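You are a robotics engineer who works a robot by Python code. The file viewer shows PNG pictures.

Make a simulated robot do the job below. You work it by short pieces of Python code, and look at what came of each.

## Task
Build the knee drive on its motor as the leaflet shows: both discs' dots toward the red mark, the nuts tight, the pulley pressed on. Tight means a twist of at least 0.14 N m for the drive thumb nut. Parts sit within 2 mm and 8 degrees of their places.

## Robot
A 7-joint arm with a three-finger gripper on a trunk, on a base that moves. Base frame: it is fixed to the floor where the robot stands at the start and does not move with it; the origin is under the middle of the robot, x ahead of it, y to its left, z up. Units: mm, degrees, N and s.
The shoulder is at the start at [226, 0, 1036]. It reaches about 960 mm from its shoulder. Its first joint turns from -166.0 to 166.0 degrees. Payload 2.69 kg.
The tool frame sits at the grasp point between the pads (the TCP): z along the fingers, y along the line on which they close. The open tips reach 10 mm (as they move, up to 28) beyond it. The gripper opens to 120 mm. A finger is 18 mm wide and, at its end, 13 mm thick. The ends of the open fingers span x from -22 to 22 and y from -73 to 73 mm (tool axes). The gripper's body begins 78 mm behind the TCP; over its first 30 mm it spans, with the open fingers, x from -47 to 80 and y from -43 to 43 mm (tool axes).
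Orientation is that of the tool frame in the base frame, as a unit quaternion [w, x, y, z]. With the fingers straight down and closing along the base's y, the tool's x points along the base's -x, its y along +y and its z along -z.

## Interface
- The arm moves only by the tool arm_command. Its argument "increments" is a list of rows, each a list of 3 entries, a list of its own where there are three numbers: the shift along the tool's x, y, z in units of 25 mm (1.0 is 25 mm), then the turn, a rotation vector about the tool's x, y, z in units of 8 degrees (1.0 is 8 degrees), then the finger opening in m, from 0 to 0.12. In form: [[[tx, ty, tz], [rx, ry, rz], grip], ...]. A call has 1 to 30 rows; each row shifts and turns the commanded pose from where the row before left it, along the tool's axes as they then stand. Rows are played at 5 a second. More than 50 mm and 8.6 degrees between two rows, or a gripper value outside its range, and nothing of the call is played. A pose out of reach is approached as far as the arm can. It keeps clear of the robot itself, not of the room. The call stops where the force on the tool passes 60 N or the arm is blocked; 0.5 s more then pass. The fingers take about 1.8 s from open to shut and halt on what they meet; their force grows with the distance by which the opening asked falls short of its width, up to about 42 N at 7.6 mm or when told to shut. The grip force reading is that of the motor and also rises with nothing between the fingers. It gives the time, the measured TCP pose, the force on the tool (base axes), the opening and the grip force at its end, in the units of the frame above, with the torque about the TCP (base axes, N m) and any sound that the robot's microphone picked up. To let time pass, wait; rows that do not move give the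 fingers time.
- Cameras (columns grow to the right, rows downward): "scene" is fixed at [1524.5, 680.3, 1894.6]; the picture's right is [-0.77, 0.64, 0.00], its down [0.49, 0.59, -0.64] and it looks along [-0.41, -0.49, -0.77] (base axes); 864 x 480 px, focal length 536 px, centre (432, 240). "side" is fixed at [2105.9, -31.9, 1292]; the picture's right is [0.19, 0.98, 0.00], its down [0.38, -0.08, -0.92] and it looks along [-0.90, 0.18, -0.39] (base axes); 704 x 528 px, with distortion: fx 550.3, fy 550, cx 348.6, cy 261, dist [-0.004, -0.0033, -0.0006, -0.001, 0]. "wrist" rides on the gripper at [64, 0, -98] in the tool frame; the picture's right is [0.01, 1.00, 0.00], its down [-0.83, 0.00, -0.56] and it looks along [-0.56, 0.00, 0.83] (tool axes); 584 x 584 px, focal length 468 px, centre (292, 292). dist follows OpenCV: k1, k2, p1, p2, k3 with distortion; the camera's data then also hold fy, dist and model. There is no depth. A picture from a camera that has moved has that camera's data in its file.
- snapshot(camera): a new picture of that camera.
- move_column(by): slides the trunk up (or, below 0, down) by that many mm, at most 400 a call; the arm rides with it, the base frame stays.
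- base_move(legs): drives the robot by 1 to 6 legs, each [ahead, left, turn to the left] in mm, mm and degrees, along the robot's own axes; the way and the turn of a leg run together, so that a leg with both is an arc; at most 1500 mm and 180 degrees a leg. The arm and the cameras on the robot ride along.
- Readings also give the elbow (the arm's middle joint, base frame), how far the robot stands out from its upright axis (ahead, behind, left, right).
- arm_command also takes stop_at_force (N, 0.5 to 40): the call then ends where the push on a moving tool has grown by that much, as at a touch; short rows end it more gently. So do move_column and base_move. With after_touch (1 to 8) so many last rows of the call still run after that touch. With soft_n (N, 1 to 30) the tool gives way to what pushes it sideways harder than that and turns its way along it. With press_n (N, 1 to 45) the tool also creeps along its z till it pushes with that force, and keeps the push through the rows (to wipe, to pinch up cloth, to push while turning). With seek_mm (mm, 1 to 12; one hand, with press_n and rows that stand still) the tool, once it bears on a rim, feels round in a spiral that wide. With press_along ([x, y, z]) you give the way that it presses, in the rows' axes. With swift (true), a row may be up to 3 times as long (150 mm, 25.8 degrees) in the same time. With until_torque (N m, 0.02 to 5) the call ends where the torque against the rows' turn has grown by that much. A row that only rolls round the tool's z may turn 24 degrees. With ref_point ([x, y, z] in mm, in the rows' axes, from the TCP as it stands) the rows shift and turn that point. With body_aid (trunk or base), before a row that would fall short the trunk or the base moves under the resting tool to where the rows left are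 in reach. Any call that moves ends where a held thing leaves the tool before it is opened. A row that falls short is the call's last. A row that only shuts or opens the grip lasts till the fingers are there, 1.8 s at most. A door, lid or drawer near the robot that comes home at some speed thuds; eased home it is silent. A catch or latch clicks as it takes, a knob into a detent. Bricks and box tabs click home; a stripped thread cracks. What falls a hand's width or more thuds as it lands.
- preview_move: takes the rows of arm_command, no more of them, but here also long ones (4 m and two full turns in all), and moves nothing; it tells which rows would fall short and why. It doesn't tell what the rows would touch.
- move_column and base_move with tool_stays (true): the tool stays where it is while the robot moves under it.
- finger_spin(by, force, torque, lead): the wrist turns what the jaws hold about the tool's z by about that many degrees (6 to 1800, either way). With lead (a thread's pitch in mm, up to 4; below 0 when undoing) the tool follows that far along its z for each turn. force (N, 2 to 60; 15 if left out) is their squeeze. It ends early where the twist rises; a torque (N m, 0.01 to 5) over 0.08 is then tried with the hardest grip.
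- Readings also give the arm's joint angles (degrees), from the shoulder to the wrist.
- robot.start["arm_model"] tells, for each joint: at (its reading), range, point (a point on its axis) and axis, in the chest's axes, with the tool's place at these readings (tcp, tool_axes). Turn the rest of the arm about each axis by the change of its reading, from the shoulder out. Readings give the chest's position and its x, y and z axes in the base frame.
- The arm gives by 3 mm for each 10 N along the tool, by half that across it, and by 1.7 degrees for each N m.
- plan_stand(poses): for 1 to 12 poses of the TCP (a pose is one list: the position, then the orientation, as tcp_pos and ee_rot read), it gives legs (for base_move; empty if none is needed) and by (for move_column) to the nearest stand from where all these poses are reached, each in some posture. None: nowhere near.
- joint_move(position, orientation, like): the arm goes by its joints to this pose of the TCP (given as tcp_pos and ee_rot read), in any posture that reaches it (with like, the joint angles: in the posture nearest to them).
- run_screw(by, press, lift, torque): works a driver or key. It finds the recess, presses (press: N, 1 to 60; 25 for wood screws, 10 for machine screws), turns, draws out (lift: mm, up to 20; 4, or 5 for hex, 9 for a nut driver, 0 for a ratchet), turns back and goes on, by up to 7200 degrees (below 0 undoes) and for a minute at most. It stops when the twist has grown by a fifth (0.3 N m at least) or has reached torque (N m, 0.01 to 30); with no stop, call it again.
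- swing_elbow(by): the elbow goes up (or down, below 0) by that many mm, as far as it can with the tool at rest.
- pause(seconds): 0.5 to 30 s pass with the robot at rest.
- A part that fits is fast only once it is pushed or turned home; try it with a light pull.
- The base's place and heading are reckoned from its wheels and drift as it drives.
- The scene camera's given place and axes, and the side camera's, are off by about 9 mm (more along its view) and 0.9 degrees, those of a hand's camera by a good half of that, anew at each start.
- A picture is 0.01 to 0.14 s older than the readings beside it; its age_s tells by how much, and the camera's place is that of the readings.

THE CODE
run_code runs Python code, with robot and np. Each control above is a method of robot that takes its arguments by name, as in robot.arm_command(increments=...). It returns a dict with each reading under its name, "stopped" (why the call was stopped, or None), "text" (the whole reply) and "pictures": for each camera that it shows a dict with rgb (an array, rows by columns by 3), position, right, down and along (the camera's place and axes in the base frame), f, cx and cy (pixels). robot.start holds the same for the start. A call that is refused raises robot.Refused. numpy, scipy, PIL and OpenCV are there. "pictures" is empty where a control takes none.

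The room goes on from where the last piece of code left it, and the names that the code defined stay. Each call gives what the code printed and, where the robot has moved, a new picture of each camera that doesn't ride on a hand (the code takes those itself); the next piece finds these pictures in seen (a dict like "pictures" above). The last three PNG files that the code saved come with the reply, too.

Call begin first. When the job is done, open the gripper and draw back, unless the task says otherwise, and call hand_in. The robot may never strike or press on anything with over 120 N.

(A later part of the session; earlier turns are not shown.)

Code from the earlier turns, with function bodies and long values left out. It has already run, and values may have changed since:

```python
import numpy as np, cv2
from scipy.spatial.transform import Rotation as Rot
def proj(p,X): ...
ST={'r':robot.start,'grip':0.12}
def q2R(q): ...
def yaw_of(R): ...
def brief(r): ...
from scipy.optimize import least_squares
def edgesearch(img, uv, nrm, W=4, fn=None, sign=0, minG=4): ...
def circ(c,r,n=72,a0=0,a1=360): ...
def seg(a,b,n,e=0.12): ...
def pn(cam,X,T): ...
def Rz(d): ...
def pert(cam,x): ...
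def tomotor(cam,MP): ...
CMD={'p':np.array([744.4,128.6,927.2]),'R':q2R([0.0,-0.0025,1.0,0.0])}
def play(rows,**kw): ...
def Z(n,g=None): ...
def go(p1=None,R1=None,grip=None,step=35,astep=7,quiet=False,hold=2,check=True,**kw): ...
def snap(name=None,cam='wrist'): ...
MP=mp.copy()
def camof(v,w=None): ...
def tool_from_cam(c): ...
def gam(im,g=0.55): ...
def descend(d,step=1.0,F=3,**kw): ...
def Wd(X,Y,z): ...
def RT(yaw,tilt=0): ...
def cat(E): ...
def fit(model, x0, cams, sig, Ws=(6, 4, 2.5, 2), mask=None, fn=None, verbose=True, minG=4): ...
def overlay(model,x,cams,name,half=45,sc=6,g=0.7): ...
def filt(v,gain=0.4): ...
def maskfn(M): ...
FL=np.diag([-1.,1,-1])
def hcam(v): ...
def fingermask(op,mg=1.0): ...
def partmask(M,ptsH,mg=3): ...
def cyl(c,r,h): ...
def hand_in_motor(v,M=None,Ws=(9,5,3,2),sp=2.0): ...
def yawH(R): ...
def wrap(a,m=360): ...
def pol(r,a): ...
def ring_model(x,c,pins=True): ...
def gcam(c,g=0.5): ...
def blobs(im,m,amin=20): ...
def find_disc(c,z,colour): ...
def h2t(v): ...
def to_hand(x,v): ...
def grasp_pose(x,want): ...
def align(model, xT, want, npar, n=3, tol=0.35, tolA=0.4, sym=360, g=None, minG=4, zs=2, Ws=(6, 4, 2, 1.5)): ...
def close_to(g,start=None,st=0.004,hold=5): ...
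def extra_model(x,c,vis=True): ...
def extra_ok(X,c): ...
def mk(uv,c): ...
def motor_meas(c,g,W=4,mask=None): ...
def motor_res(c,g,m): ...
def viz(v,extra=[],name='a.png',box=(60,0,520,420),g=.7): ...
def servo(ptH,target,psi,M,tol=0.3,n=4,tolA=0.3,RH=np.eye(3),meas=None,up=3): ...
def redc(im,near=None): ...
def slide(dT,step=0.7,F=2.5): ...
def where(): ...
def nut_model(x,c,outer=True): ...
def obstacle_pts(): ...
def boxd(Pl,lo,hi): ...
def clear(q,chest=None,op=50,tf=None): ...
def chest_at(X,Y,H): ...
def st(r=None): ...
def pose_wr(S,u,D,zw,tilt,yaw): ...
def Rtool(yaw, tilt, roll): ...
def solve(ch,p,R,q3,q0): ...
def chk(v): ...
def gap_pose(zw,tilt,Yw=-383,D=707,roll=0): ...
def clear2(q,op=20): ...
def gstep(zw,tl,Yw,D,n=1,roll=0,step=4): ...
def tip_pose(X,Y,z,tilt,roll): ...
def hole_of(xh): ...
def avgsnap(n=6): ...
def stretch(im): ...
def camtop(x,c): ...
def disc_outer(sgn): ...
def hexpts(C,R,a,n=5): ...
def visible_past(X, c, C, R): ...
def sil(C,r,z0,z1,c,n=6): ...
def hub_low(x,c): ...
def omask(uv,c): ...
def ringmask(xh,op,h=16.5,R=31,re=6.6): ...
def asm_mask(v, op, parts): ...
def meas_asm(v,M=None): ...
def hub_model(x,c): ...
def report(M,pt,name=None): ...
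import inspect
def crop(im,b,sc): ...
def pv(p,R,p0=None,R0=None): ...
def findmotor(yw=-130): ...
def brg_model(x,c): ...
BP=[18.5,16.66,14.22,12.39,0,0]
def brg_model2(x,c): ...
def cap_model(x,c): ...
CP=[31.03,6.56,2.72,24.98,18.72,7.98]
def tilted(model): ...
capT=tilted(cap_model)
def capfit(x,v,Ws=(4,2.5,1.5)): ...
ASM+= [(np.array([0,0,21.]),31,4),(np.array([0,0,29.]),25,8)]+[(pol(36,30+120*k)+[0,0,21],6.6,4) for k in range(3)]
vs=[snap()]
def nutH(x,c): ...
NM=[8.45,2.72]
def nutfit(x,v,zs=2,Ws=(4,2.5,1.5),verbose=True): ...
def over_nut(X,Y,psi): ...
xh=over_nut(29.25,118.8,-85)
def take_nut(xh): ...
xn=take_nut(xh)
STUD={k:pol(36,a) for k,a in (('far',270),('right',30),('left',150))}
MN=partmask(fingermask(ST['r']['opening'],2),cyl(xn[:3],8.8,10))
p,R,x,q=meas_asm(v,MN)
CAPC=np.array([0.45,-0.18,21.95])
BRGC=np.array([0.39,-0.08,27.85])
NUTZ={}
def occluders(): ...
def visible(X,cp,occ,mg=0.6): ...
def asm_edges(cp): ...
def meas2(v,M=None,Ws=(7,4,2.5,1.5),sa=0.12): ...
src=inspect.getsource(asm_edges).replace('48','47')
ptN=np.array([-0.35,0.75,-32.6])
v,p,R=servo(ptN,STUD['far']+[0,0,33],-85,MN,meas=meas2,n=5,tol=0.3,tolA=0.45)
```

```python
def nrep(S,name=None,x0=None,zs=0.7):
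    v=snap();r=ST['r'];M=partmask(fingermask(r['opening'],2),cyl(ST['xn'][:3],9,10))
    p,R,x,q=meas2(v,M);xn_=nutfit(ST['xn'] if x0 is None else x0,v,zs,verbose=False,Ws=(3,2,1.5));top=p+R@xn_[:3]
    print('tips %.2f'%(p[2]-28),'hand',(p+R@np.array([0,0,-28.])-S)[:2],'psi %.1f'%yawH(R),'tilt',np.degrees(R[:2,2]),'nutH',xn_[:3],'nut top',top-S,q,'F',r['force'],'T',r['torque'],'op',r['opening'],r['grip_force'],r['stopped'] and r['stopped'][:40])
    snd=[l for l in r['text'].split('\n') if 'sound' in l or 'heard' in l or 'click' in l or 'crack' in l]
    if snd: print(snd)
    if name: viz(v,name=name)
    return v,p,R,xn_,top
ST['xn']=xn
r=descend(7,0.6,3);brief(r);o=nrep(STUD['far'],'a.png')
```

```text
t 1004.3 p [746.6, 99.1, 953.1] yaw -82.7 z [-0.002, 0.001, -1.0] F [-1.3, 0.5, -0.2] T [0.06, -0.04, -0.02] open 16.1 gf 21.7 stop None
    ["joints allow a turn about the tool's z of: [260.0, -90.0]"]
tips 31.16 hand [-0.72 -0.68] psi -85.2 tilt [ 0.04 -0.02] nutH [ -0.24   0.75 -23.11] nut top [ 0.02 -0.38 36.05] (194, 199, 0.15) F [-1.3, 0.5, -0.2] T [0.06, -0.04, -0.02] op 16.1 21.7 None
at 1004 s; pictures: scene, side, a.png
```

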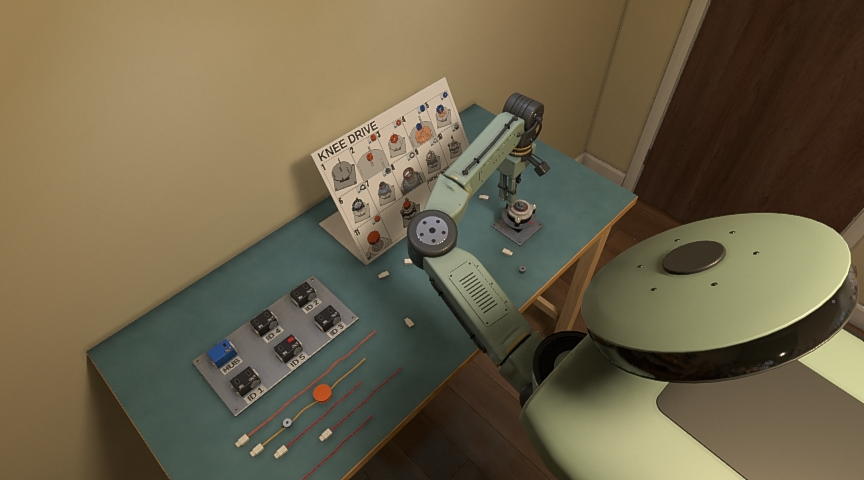

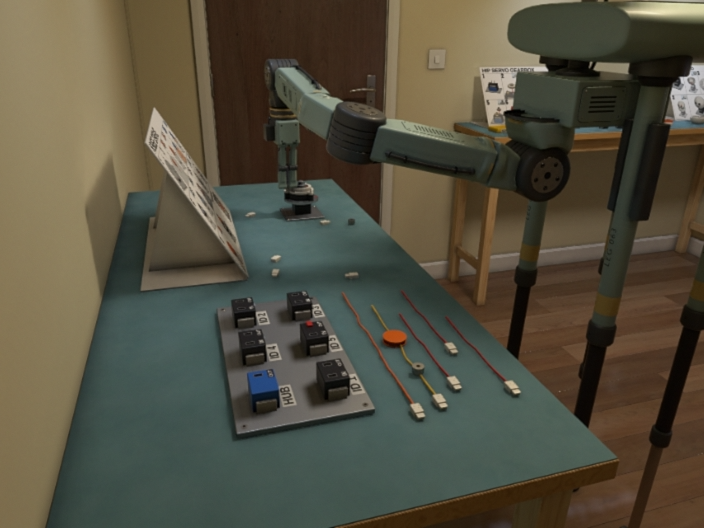

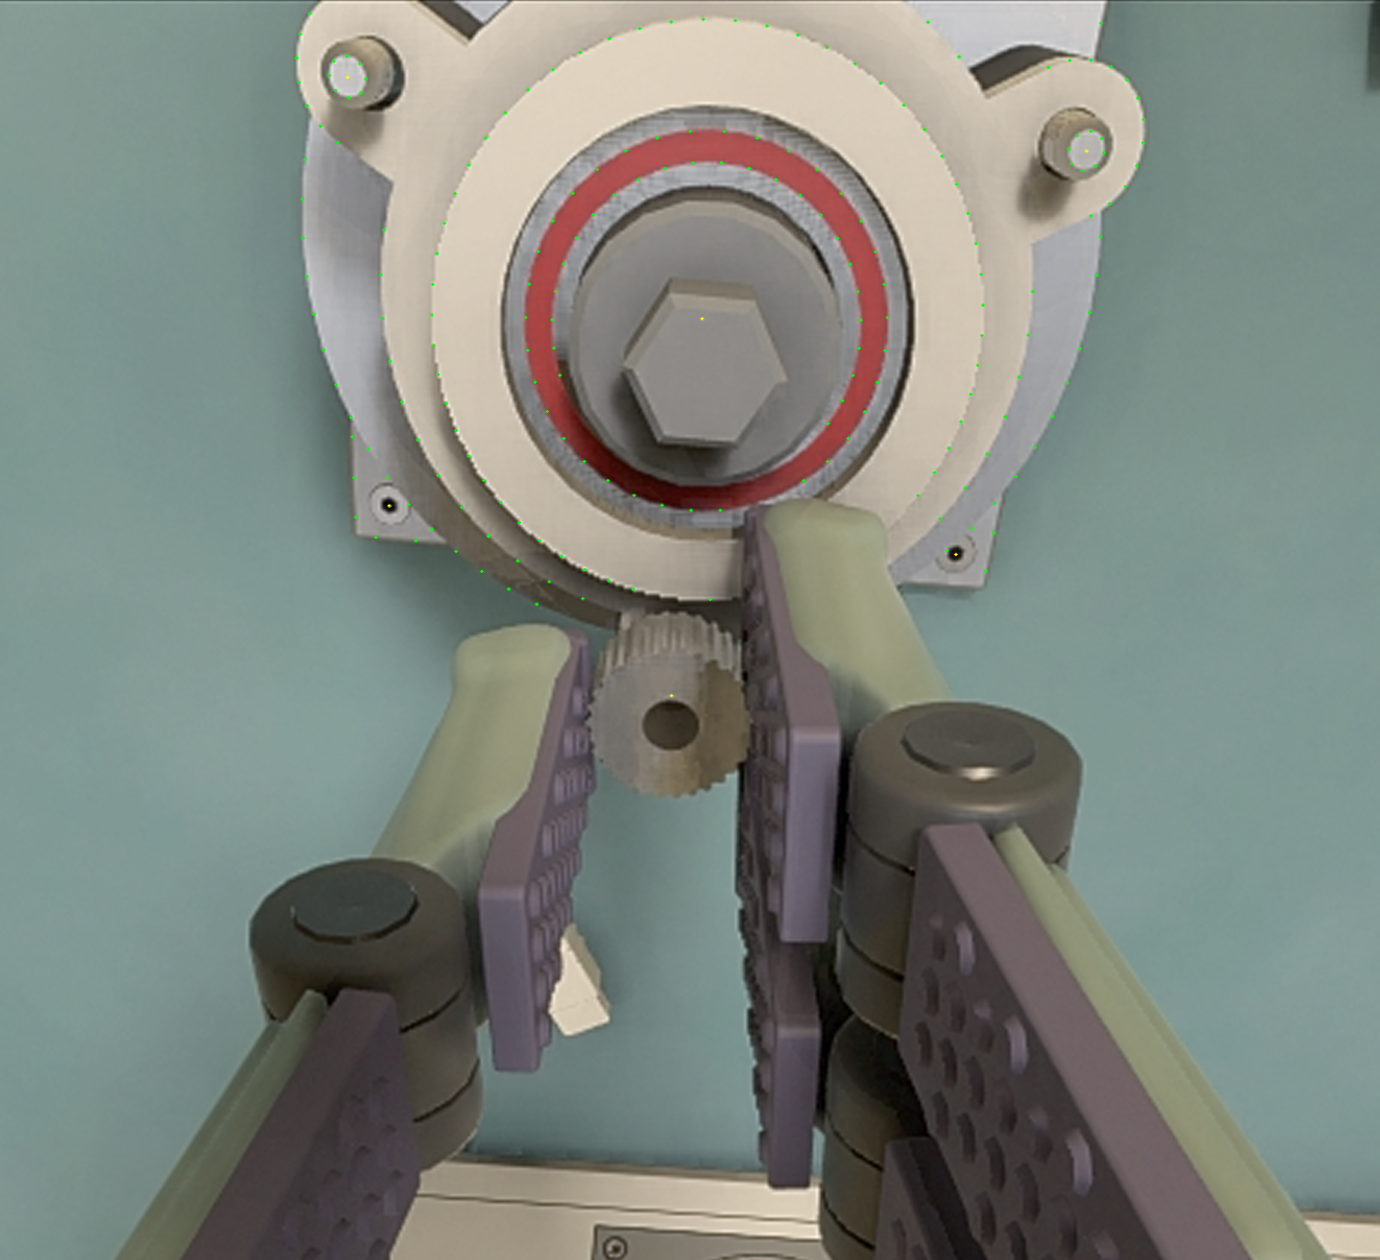

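```python
r=play([[[0,0,0],[0,0,0],g] for g in (0.015,0.019,0.023)]+Z(4,0.023));brief(r)
o=nrep(STUD['far'],'a.png',x0=[-0.2,0.75,-24.5,0],zs=3)
def nut_height(v,k):
    # nut taken to be on the stud's axis
    best=None
    for z in np.arange(31,41,1.0):
        c=gcam(dict(v['c'],rgb=v['rgb']),.6);x=fit(nut_model,list(STUD[k][:2])+[z,0]+NM,[c],[.15,.15,3,0,0,0],Ws=(2,1.5),mask=maskfn(fingermask(v['r']['opening'],0.5)),minG=2.5,verbose=False)
        X,Tg=nut_model(x,c);uv,n=pn(c,X,Tg);d,b,ok=edgesearch(c['rgb'],uv,n,1.5,minG=2.5);sc=(b*ok*(np.abs(d)<0.7)*maskfn(fingermask(v['r']['opening'],0.5))(uv)).sum()
        if best is None or sc>best[0]: best=(sc,x)
    return best[1]
x=nut_height(o[0],'far');print(x);overlay(nut_model,x,[dict(o[0]['c'],rgb=o[0]['rgb'])],'b.png',half=60,sc=6)
```

```text
t 1006.5 p [746.6, 98.9, 952.7] yaw -82.7 z [0.001, 0.004, -1.0] F [0.1, 0.0, -0.6] T [0.02, -0.01, -0.01] open 22.7 gf 0.2 stop None
    ['mean force: [-0.39, 0.14, 0.51]', "joints allow a turn about the tool's z of: [260.0, -90.0]"]
tips 30.81 hand [-0.79 -0.88] psi -85.2 tilt [-0.03 -0.1 ] nutH [ -0.24   0.88 -23.05] nut top [ 0.06 -0.57 35.76] (195, 198, 0.15) F [0.1, 0.0, -0.6] T [0.02, -0.01, -0.01] op 22.7 0.2 None
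[  0.03 -36.1   36.54   0.     8.45   2.72]
at 1007 s; pictures: scene, side, a.png, b.png
```

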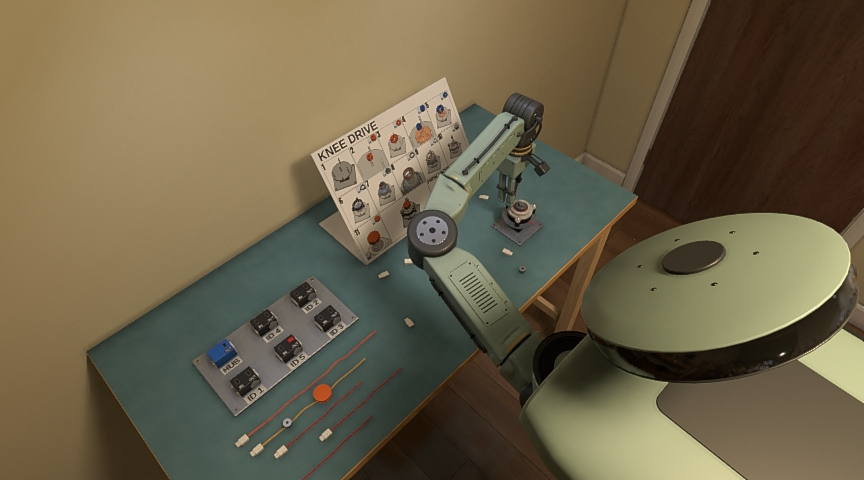

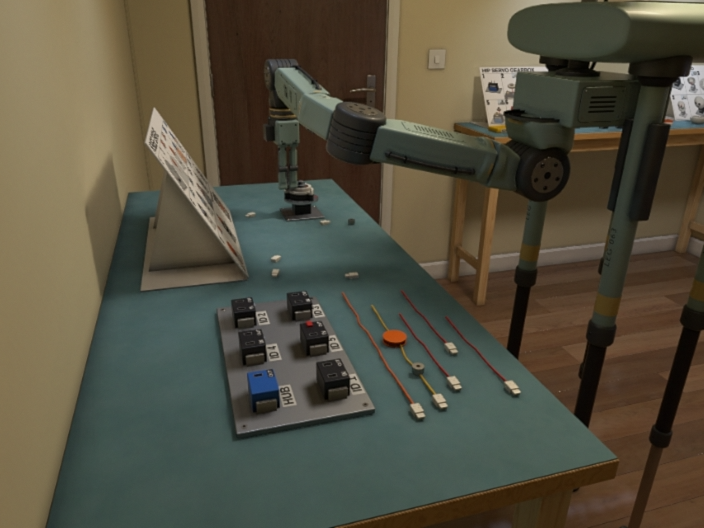

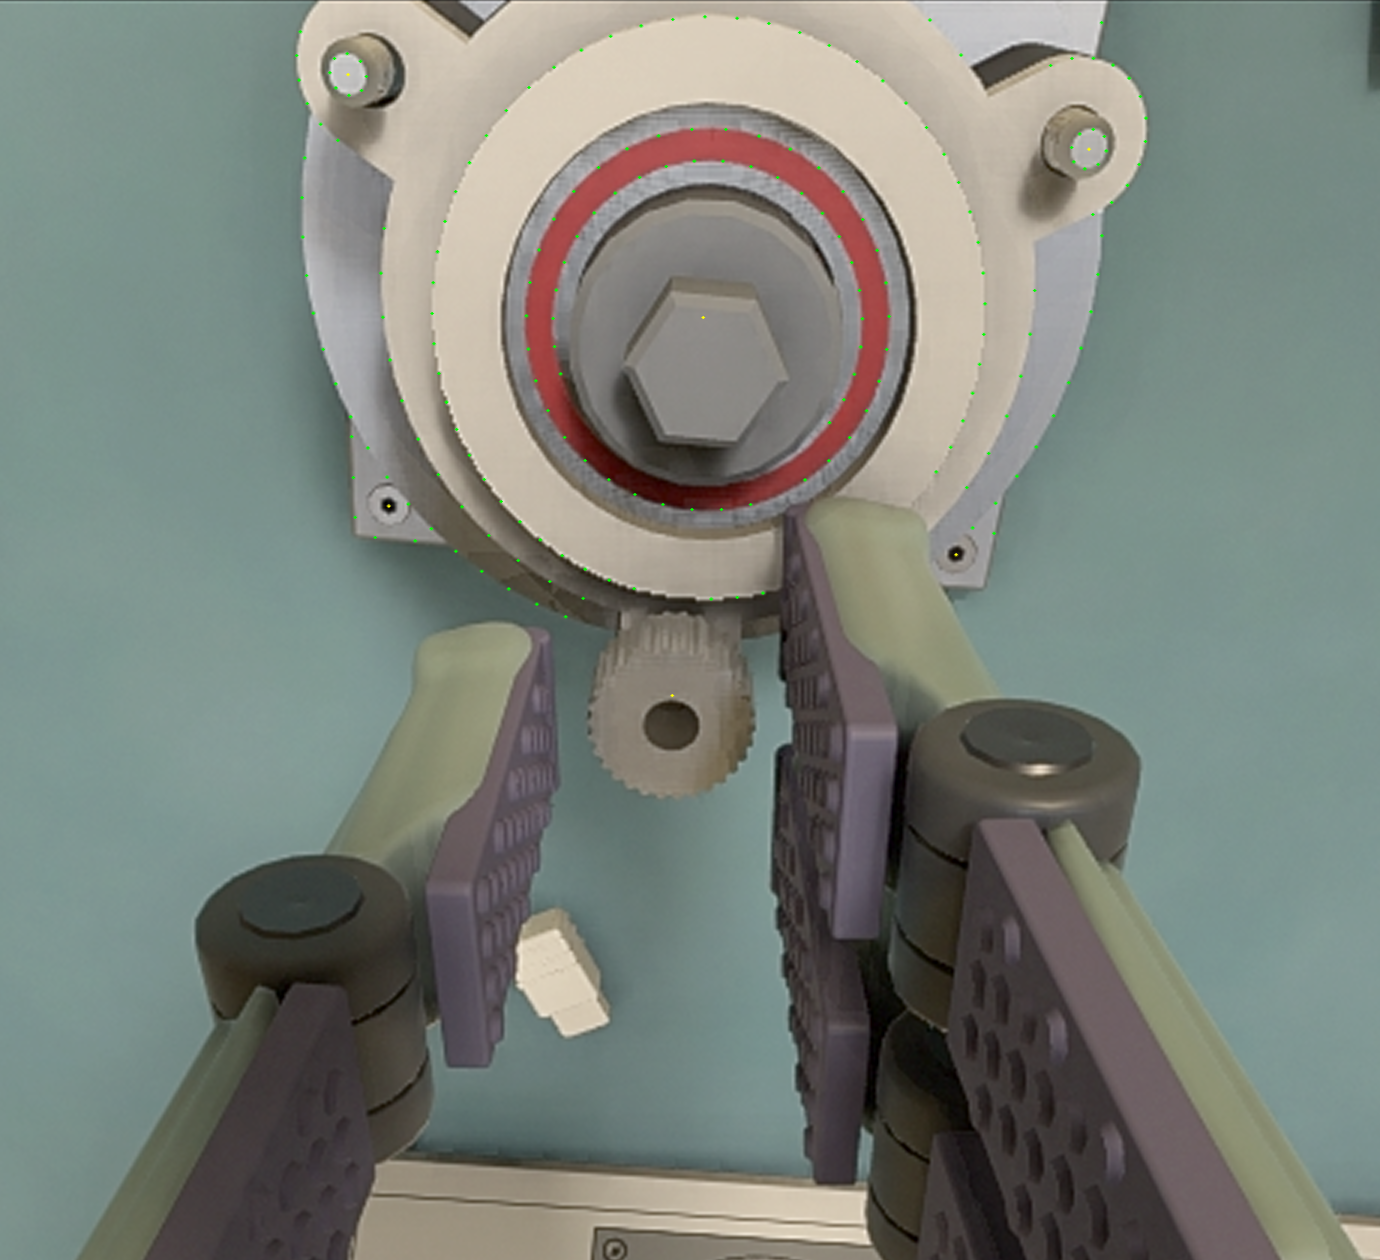

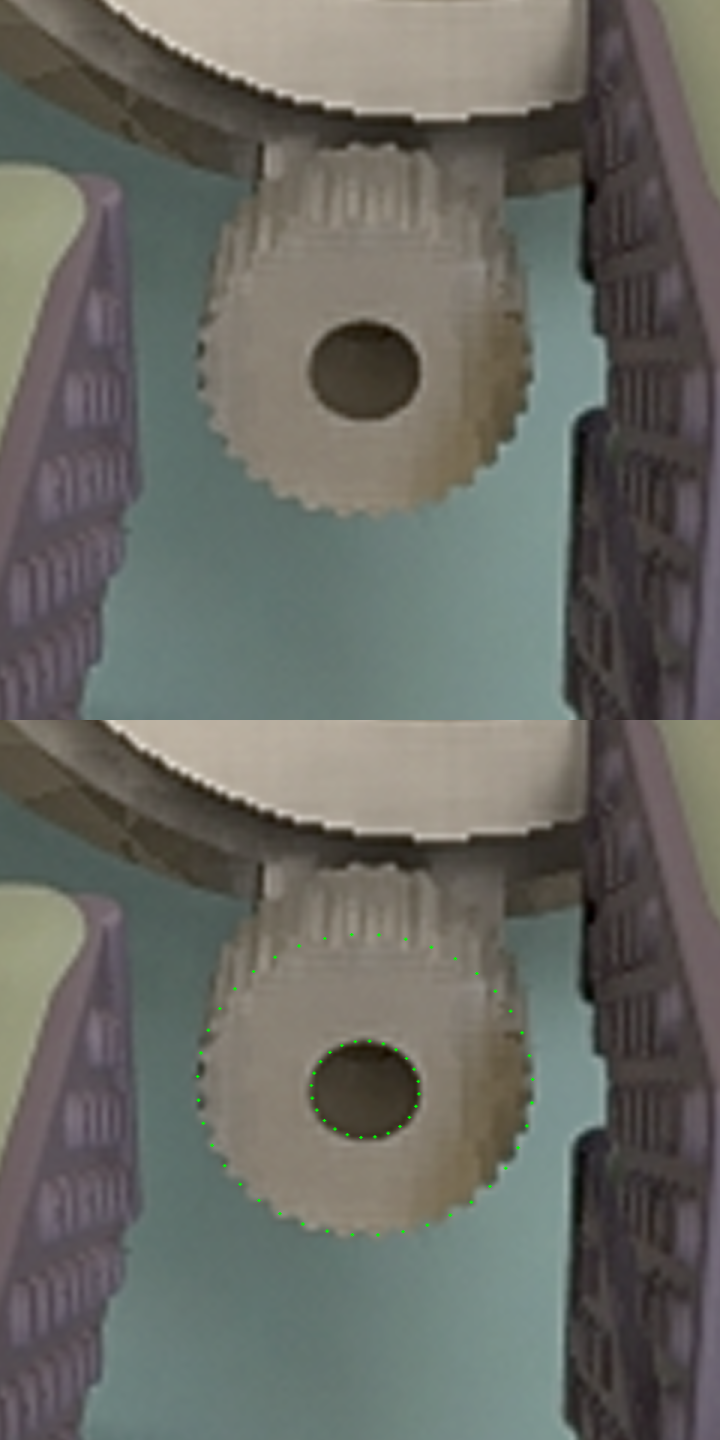

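```python
RN=np.array([0.2,0.75,0.])   # nut axis in tool axes
def rollrows(deg,g,step=8,dz=0,rn=None):
    rn=RN if rn is None else rn
    n=int(np.ceil(abs(deg)/step-1e-9));th=deg/n;t=(np.eye(3)-Rz(th))@rn+[0,0,dz/n]
    return [[[float(a) for a in t/25],[0,0,float(th/8)],float(g)]]*n
def meanT(n=4):
    o=[]
    for i in range(n):
        r=play(Z(1,ST['grip']));o.append(list(r['force'])+list(r['torque']))
    return np.mean(o,0)
S=STUD['far']
print('open',meanT(6))
r=play([[[0,0,0],[0,0,0],g] for g in (0.018,0.013)]+Z(3,0.013));o=nrep(S);print(meanT(4))
r=play(rollrows(55,0.013),until_torque=0.1);print(r['text']);o=nrep(S,'a.png');print(meanT(4))
```

```text
open [ 0.15  0.35  0.22  0.   -0.01  0.01]
tips 30.67 hand [-0.68 -0.94] psi -85.2 tilt [-0.04 -0.07] nutH [ -0.66   0.72 -22.35] nut top [-0.02 -0.24 36.33] (194, 198, 0.14) F [0.5, 0.0, -0.4] T [0.01, 0.02, -0.05] op 15.9 12.0 None
[-0.25  0.03 -0.4   0.01 -0.    0.  ]
clock: 1012.9
tcp_pos: [746.1, 99.5, 952.3]
ee_rot: [-0.001, 0.933, 0.361, -0.001]
force: [-2.8, 1.8, 0.3]
torque: [0.02, 0.04, -0.01]
opening: 15.9
grip_force: 10.9
joint angles: [-0.1, 99.4, 78.1, 81.2, -97.8, -103.0, -34.3]
elbow: [1089.4, 185.4, 1102.4]
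joints allow a turn about the tool's z of: [200.0, -140.0]
trunk travel left (down, up): [-613.0, 1.0]
robot x, y, heading: [1110.8, 766.5, -89.1]
stands out: [706.0, 306.0, 306.0, 424.0]
chest position: [1113.4, 638.0, 1035.5]
chest axes: [[0.0168, -0.9999, 0.0001], [0.9999, 0.0168, 0.0001], [-0.0001, 0.0001, 1.0]]
tips 30.37 hand [-0.95  0.39] psi -139.8 tilt [ 0.32 -0.11] nutH [ -0.14   0.81 -22.43] nut top [-0.29 -0.16 35.94] (201, 204, 0.17) F [-2.8, 1.8, 0.3] T [0.02, 0.04, -0.01] op 15.9 10.9 None
[-1.65  2.33  0.    0.04  0.03  0.  ]
at 1014 s; pictures: scene, side, a.png
```

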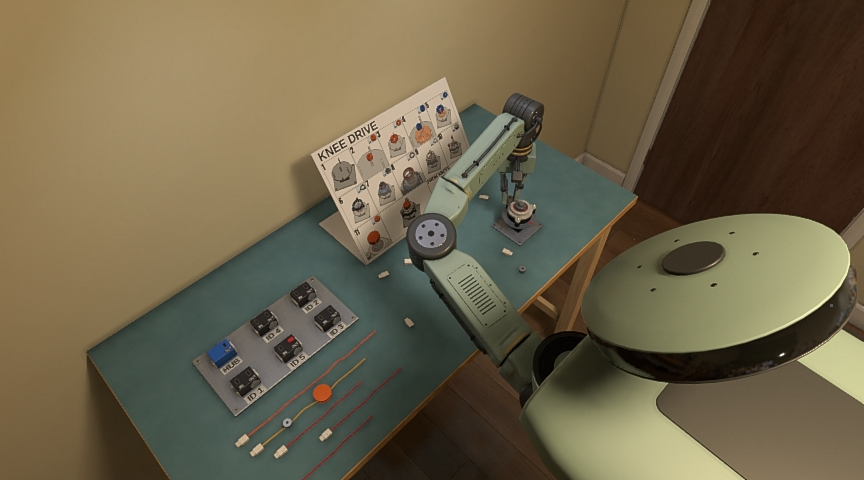

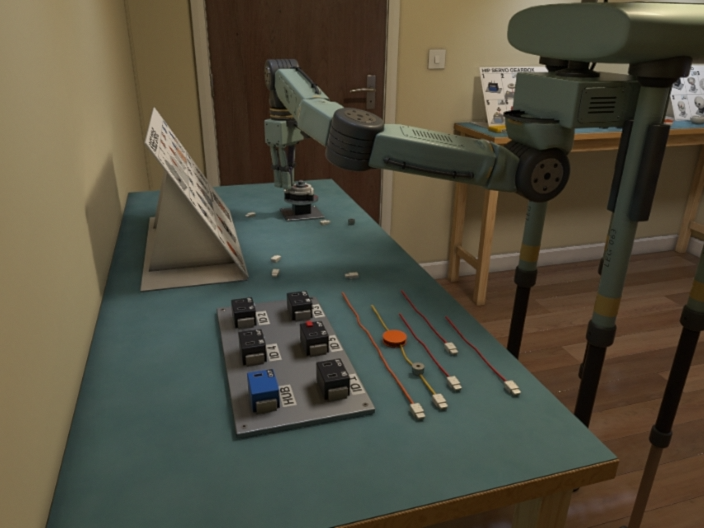

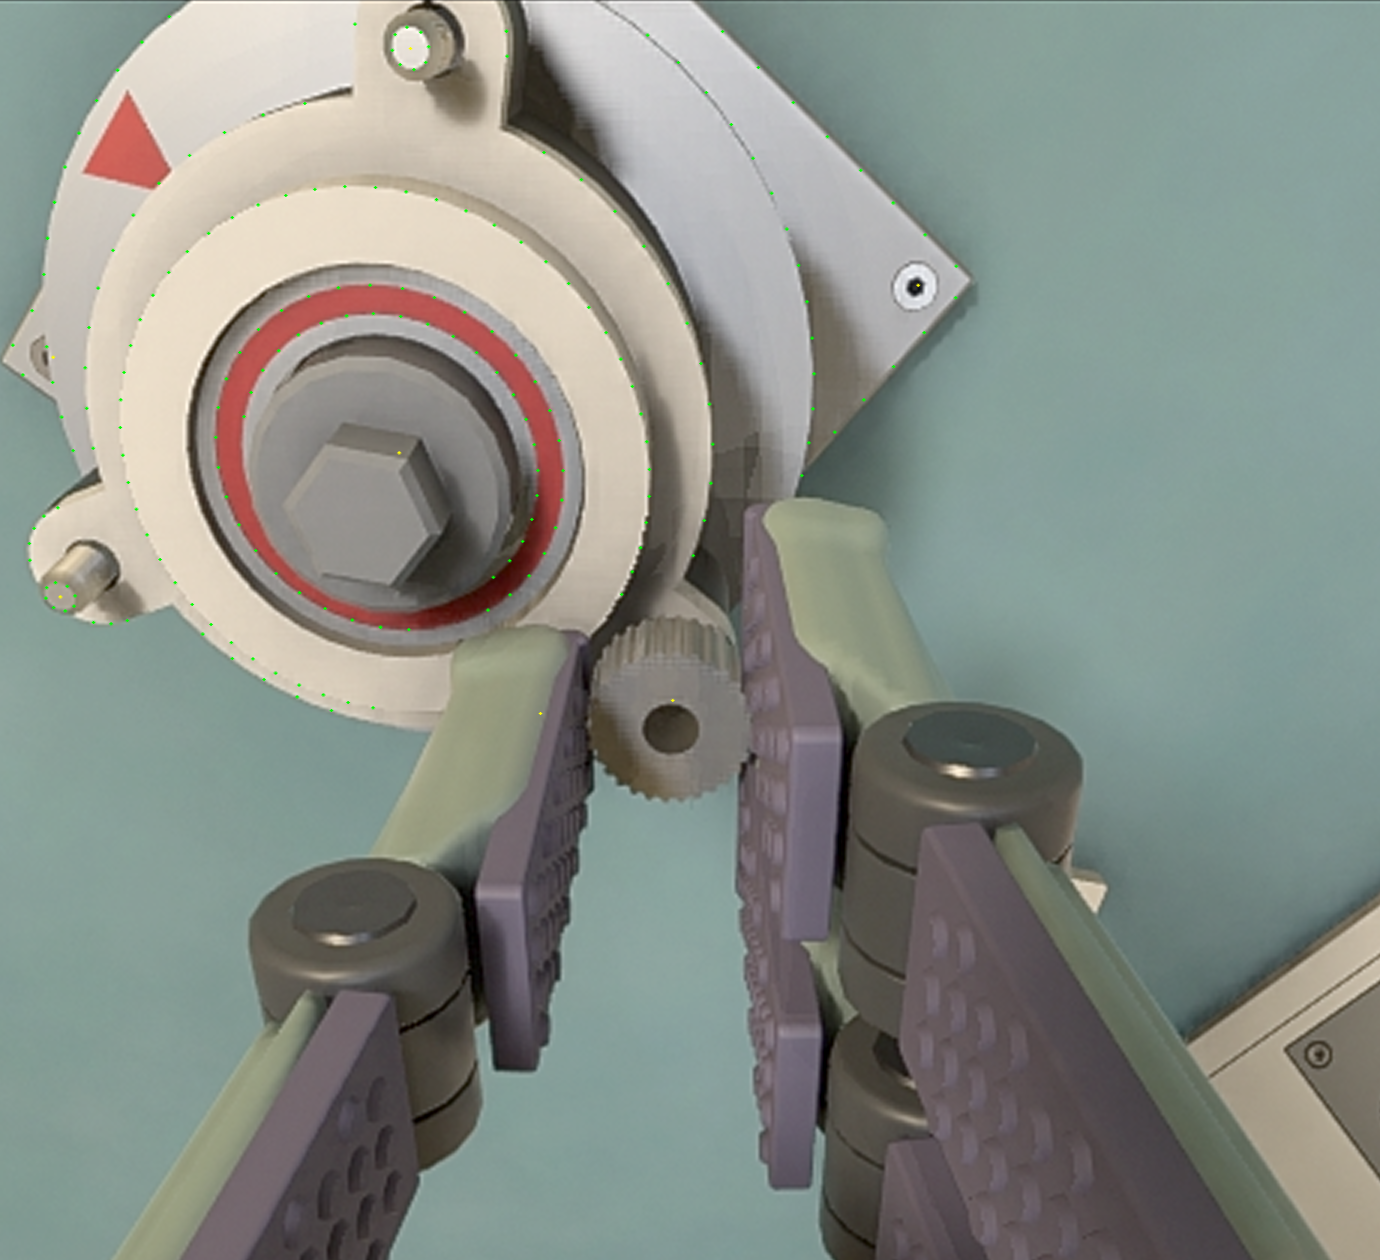

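```python
r=play([[[0,0,-0.7/25],[0,0,0],0.013]]*2+Z(2,0.013),stop_at_force=6);print(r['stopped']);print(meanT(4));o=nrep(S);print(nut_height(o[0],'far'))
```

```text
None
[-2.02  2.12 -2.12  0.03  0.05 -0.01]
tips 30.35 hand [-0.94  0.4 ] psi -140.4 tilt [ 0.39 -0.17] nutH [ -0.07   0.77 -22.56] nut top [-0.36 -0.15 35.79] (200, 204, 0.17) F [-2.1, 2.4, -1.4] T [0.04, 0.04, 0.0] op 15.9 10.4 None
[ -0.06 -35.96  36.56   0.     8.45   2.72]
at 1016 s; pictures: scene, side
```

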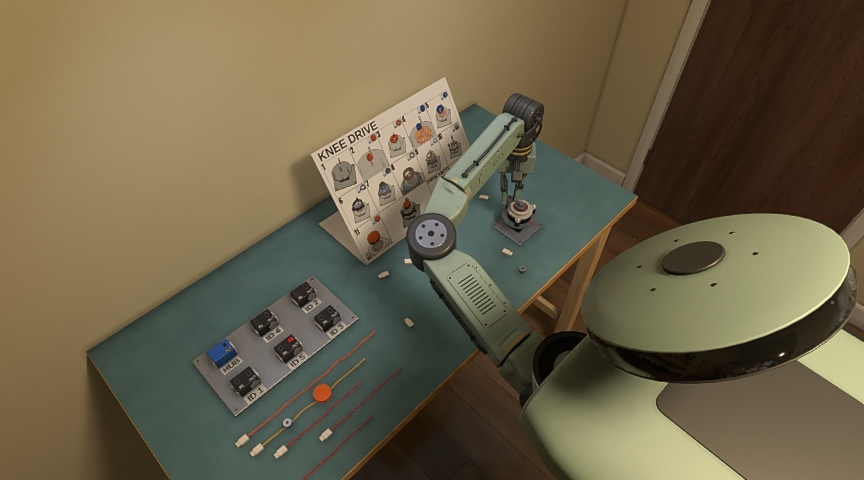

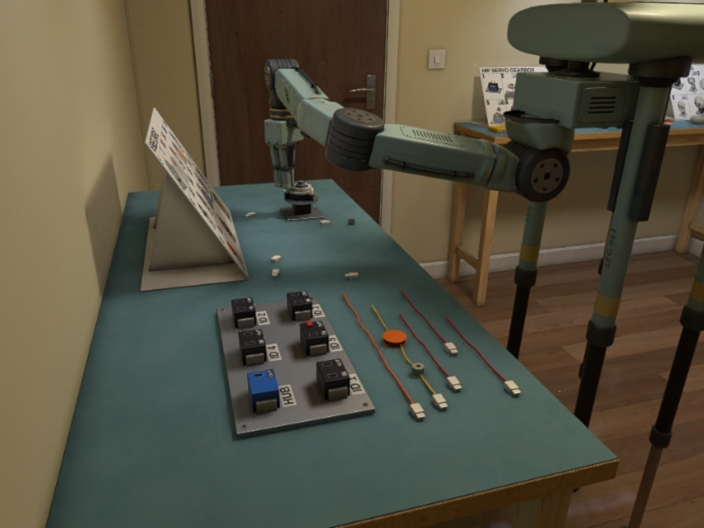

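```python
ALPHA={'far':-90,'right':30,'left':-210}
def nmeas(k,hgt=True):
    v=snap();r=ST['r'];S=STUD[k];c0=tomotor(camof(v),MP);z=NUTZ.get(k,36)
    p,R,x,q=meas2(v);e=p+R@np.array([-RN[0],RN[1],-28.])-S;psi=yawH(R)
    if hgt:
        c=gcam(dict(v['c'],rgb=v['rgb']),.6)
        xn_=fit(nut_model,list(S[:2])+[z,0]+NM,[c],[.1,.1,3,0,0,0],Ws=(3,2,1.5),mask=maskfn(fingermask(r['opening'],0.5)),minG=2.5,verbose=False);NUTZ[k]=z=float(xn_[2])
    phi=wrap(psi+90-ALPHA[k])
    return dict(v=v,e=e,phi=phi,z=z,q=q,tilt=np.degrees(R[:2,2]),R=R,p=p)
def fmt(m): return 'e %s tips %.2f phi %.1f nut %.2f q %s'%(m['e'][:2],m['e'][2],m['phi'],m['z'],m['q'])
def shiftrows(rows,dM):
    # spread a shift given in the motor frame over rolling rows
    R=CMD['R'].copy();d=Rz(MP[3])@np.array(dM,float)/len(rows);o=[]
    for t,rv,g in rows:
        o.append([[float(a) for a in np.array(t)+R.T@d/25],rv,g]);R=R@Rot.from_rotvec(np.radians(np.array(rv)*8)).as_matrix()
    return o
GO=0.020
def ready(k,phi0,zt,m,tries=3):
    # open fingers: roll back to phi0 and centre on the nut
    d=np.array([-m['e'][0],-m['e'][1],0]);d[2]=0
    r=play(shiftrows(rollrows(m['phi']-phi0,GO,11),d*0.5)+Z(1,GO),stop_at_force=6)
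    if r['stopped']: print('BACK STOP',r['stopped'],r['force'])
    for i in range(tries+1):
        m=nmeas(k);e=m['e']-[0,0,zt]
        if (np.hypot(e[0],e[1])<0.6 and abs(e[2])<0.4) or i==tries: break
        d=-e*np.array([0.7,0.7,0.8]);
        go(CMD['p']+Rz(MP[3])@d+[0,0,1.5],quiet=True,hold=0,check=False);go(CMD['p']-[0,0,1.5],quiet=True,step=0.75,check=False,stop_at_force=3,hold=1)
    return m
def strokes(k,n,phi0=95,phi1=40,zt=31.0,g=0.013,tq=0.08,verbose=True):
    for i in range(n):
        if ST['grip']<GO-1e-4: play(Z(1,0.0168)+Z(3,GO))
        m=nmeas(k,False);m=ready(k,phi0,zt,m)
        play(Z(4,g));r0=ST['r']
        r=play(rollrows(m['phi']-phi1,g,8),until_torque=tq);ST['turn']=ST.get('turn',0)+wrap(yaw_of(q2R(r0['ee_rot']))-yaw_of(q2R(r['ee_rot'])))
        print(fmt(m),'| op',r0['opening'],r0['grip_force'],r['opening'],'F',r['force'],'T',r['torque'],'turn %.0f'%ST['turn'],r['stopped'] and r['stopped'][:70])
        if r['stopped']: return r
    return r
NUTZ['far']=36.5;ST['turn']=55
r=strokes('far',6,zt=31.2);m=nmeas('far');print(fmt(m));viz(m['v'])
```

```text
e [-0.2  -0.31] tips 31.02 phi 95.0 nut 36.54 q (199, 202, 0.14) | op 15.0 11.0 15.0 F [0.8, 1.0, -0.1] T [0.01, 0.01, 0.01] turn 110 None
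e [-0.28 -0.13] tips 31.30 phi 95.0 nut 36.47 q (198, 202, 0.24) | op 16.2 10.9 16.2 F [-0.2, 1.3, -0.1] T [0.0, -0.01, 0.06] turn 165 None
e [0.34 0.12] tips 31.17 phi 94.9 nut 36.33 q (157, 202, 0.38) | op 15.3 7.2 15.3 F [-0.6, 0.0, 0.7] T [0.03, 0.0, 0.03] turn 220 None
e [ 0.13 -0.27] tips 31.36 phi 95.3 nut 36.28 q (155, 200, 0.36) | op 16.0 12.1 16.0 F [-1.0, 1.0, -0.8] T [0.06, 0.03, 0.03] turn 276 None
e [-0.09 -0.41] tips 30.83 phi 95.1 nut 36.10 q (147, 201, 0.36) | op 15.2 7.5 15.2 F [0.1, 0.1, 0.2] T [0.01, 0.01, 0.04] turn 331 None
e [0.14 0.1 ] tips 31.19 phi 95.0 nut 36.18 q (123, 201, 0.49) | op 16.2 11.8 16.2 F [0.2, 0.8, -0.9] T [0.04, 0.0, 0.0] turn 386 None
e [ 0.26 -0.04] tips 30.71 phi 40.3 nut 35.78 q (149, 207, 0.39)
at 1058 s; pictures: scene, side, a.png
```

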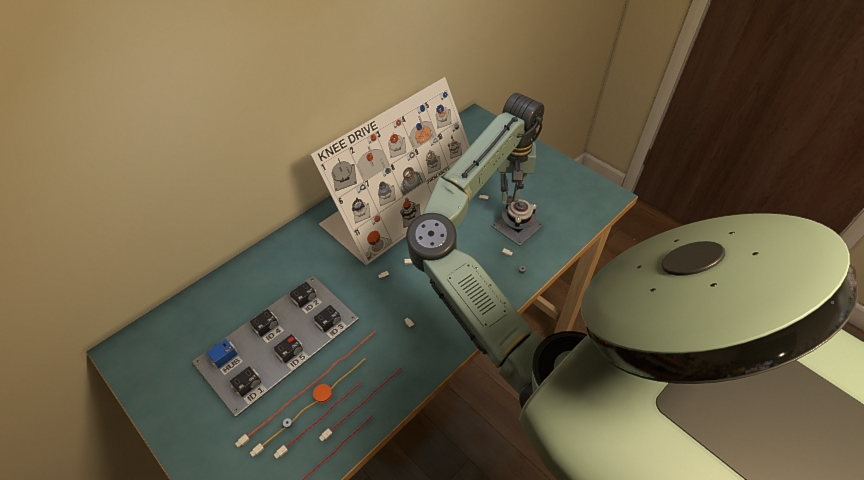

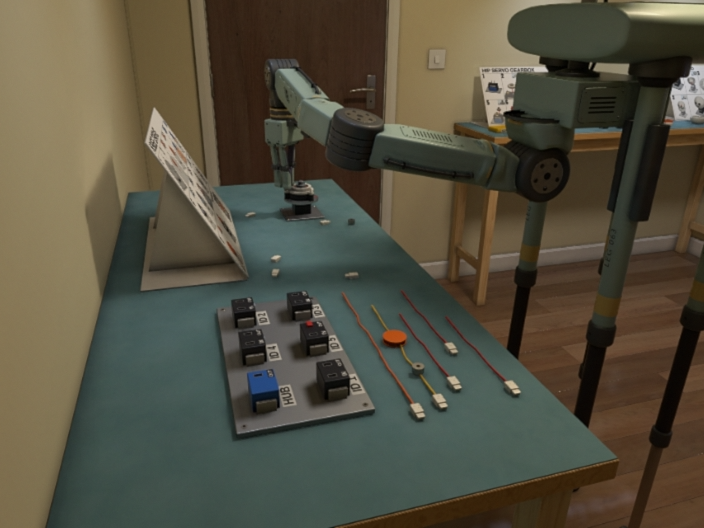

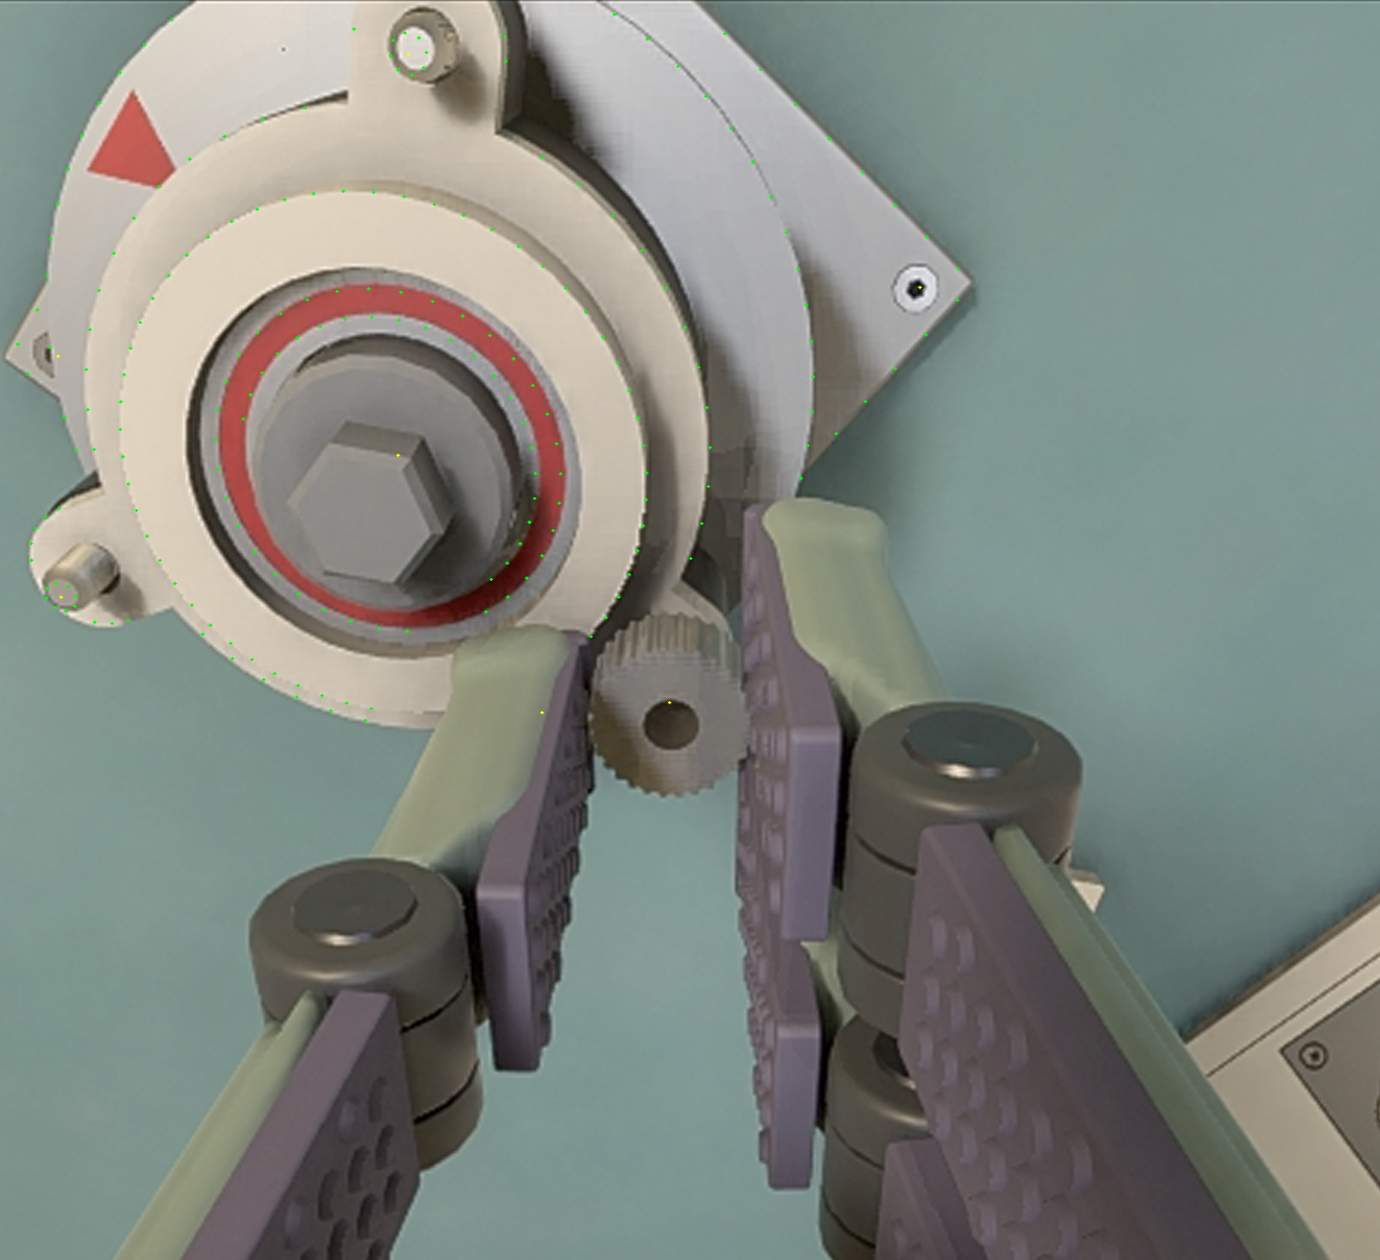

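```python
def survey(yaws=(-140,-60),name='a.png'):
    vs=[];cs=[]
    for yw in yaws:
        go(Wd(0,0,985),RT(yw),grip=0.10,quiet=True,hold=6 if ST['grip']<0.09 else 2);v=avgsnap(3);vs.append(v)
        ex=[(STUD[k]+[0,0,z],8.9,10) for k,z in NUTZ.items()]+ST.get('occ',[])
        p,R,x,q=hand_in_motor(v,asm_mask(v,100,ASM+ex));cs.append(v['c']);print(q)
    gc=[gcam(c,0.7) for c in cs]
    xc=fit(capT,list(CAPC)+[30]+CP+[0,0],gc,[2,2,2,2,0,0,0,0,0,0,2,2],minG=3,Ws=(3,2,1.5))
    xb=fit(brg_model2,list(BRGC)+[0]+BP,gc,[2,2,2,0,0,0,0,0,2,2],minG=3,Ws=(3,2,1.5))
    for k,z in NUTZ.items(): print(k,fit(nut_model,list(STUD[k][:2])+[z,0]+NM,gc,[.5,.5,3,0,0,0],Ws=(3,2,1.5),minG=2.5,verbose=False)[:3]-STUD[k])
    overlay(capT,xc,cs,name,half=135,sc=3);return xc,xb,vs
play(Z(1,0.0168)+Z(3,GO));go(CMD['p']+[0,0,10],step=2,check=False,stop_at_force=3,quiet=True);go(CMD['p']+[0,0,22],step=8,quiet=True)
xc,xb,vs=survey()
```

```text
(92, 94, 'BD')
(90, 93, 'AC')
fit [-0.2  -0.04 21.91 30.46 31.03  6.56  2.72 24.98 18.72  7.98 -0.3   0.17] inl 329 / 373 of 384 med 0.20 px
fit [ 0.35 -0.15 27.76  0.   18.5  16.66 14.22 12.39 -0.58  0.27] inl 192 / 192 of 192 med 0.10 px
far [-0.02 -0.18 35.86]
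at 1066 s; pictures: scene, side, a.png
```

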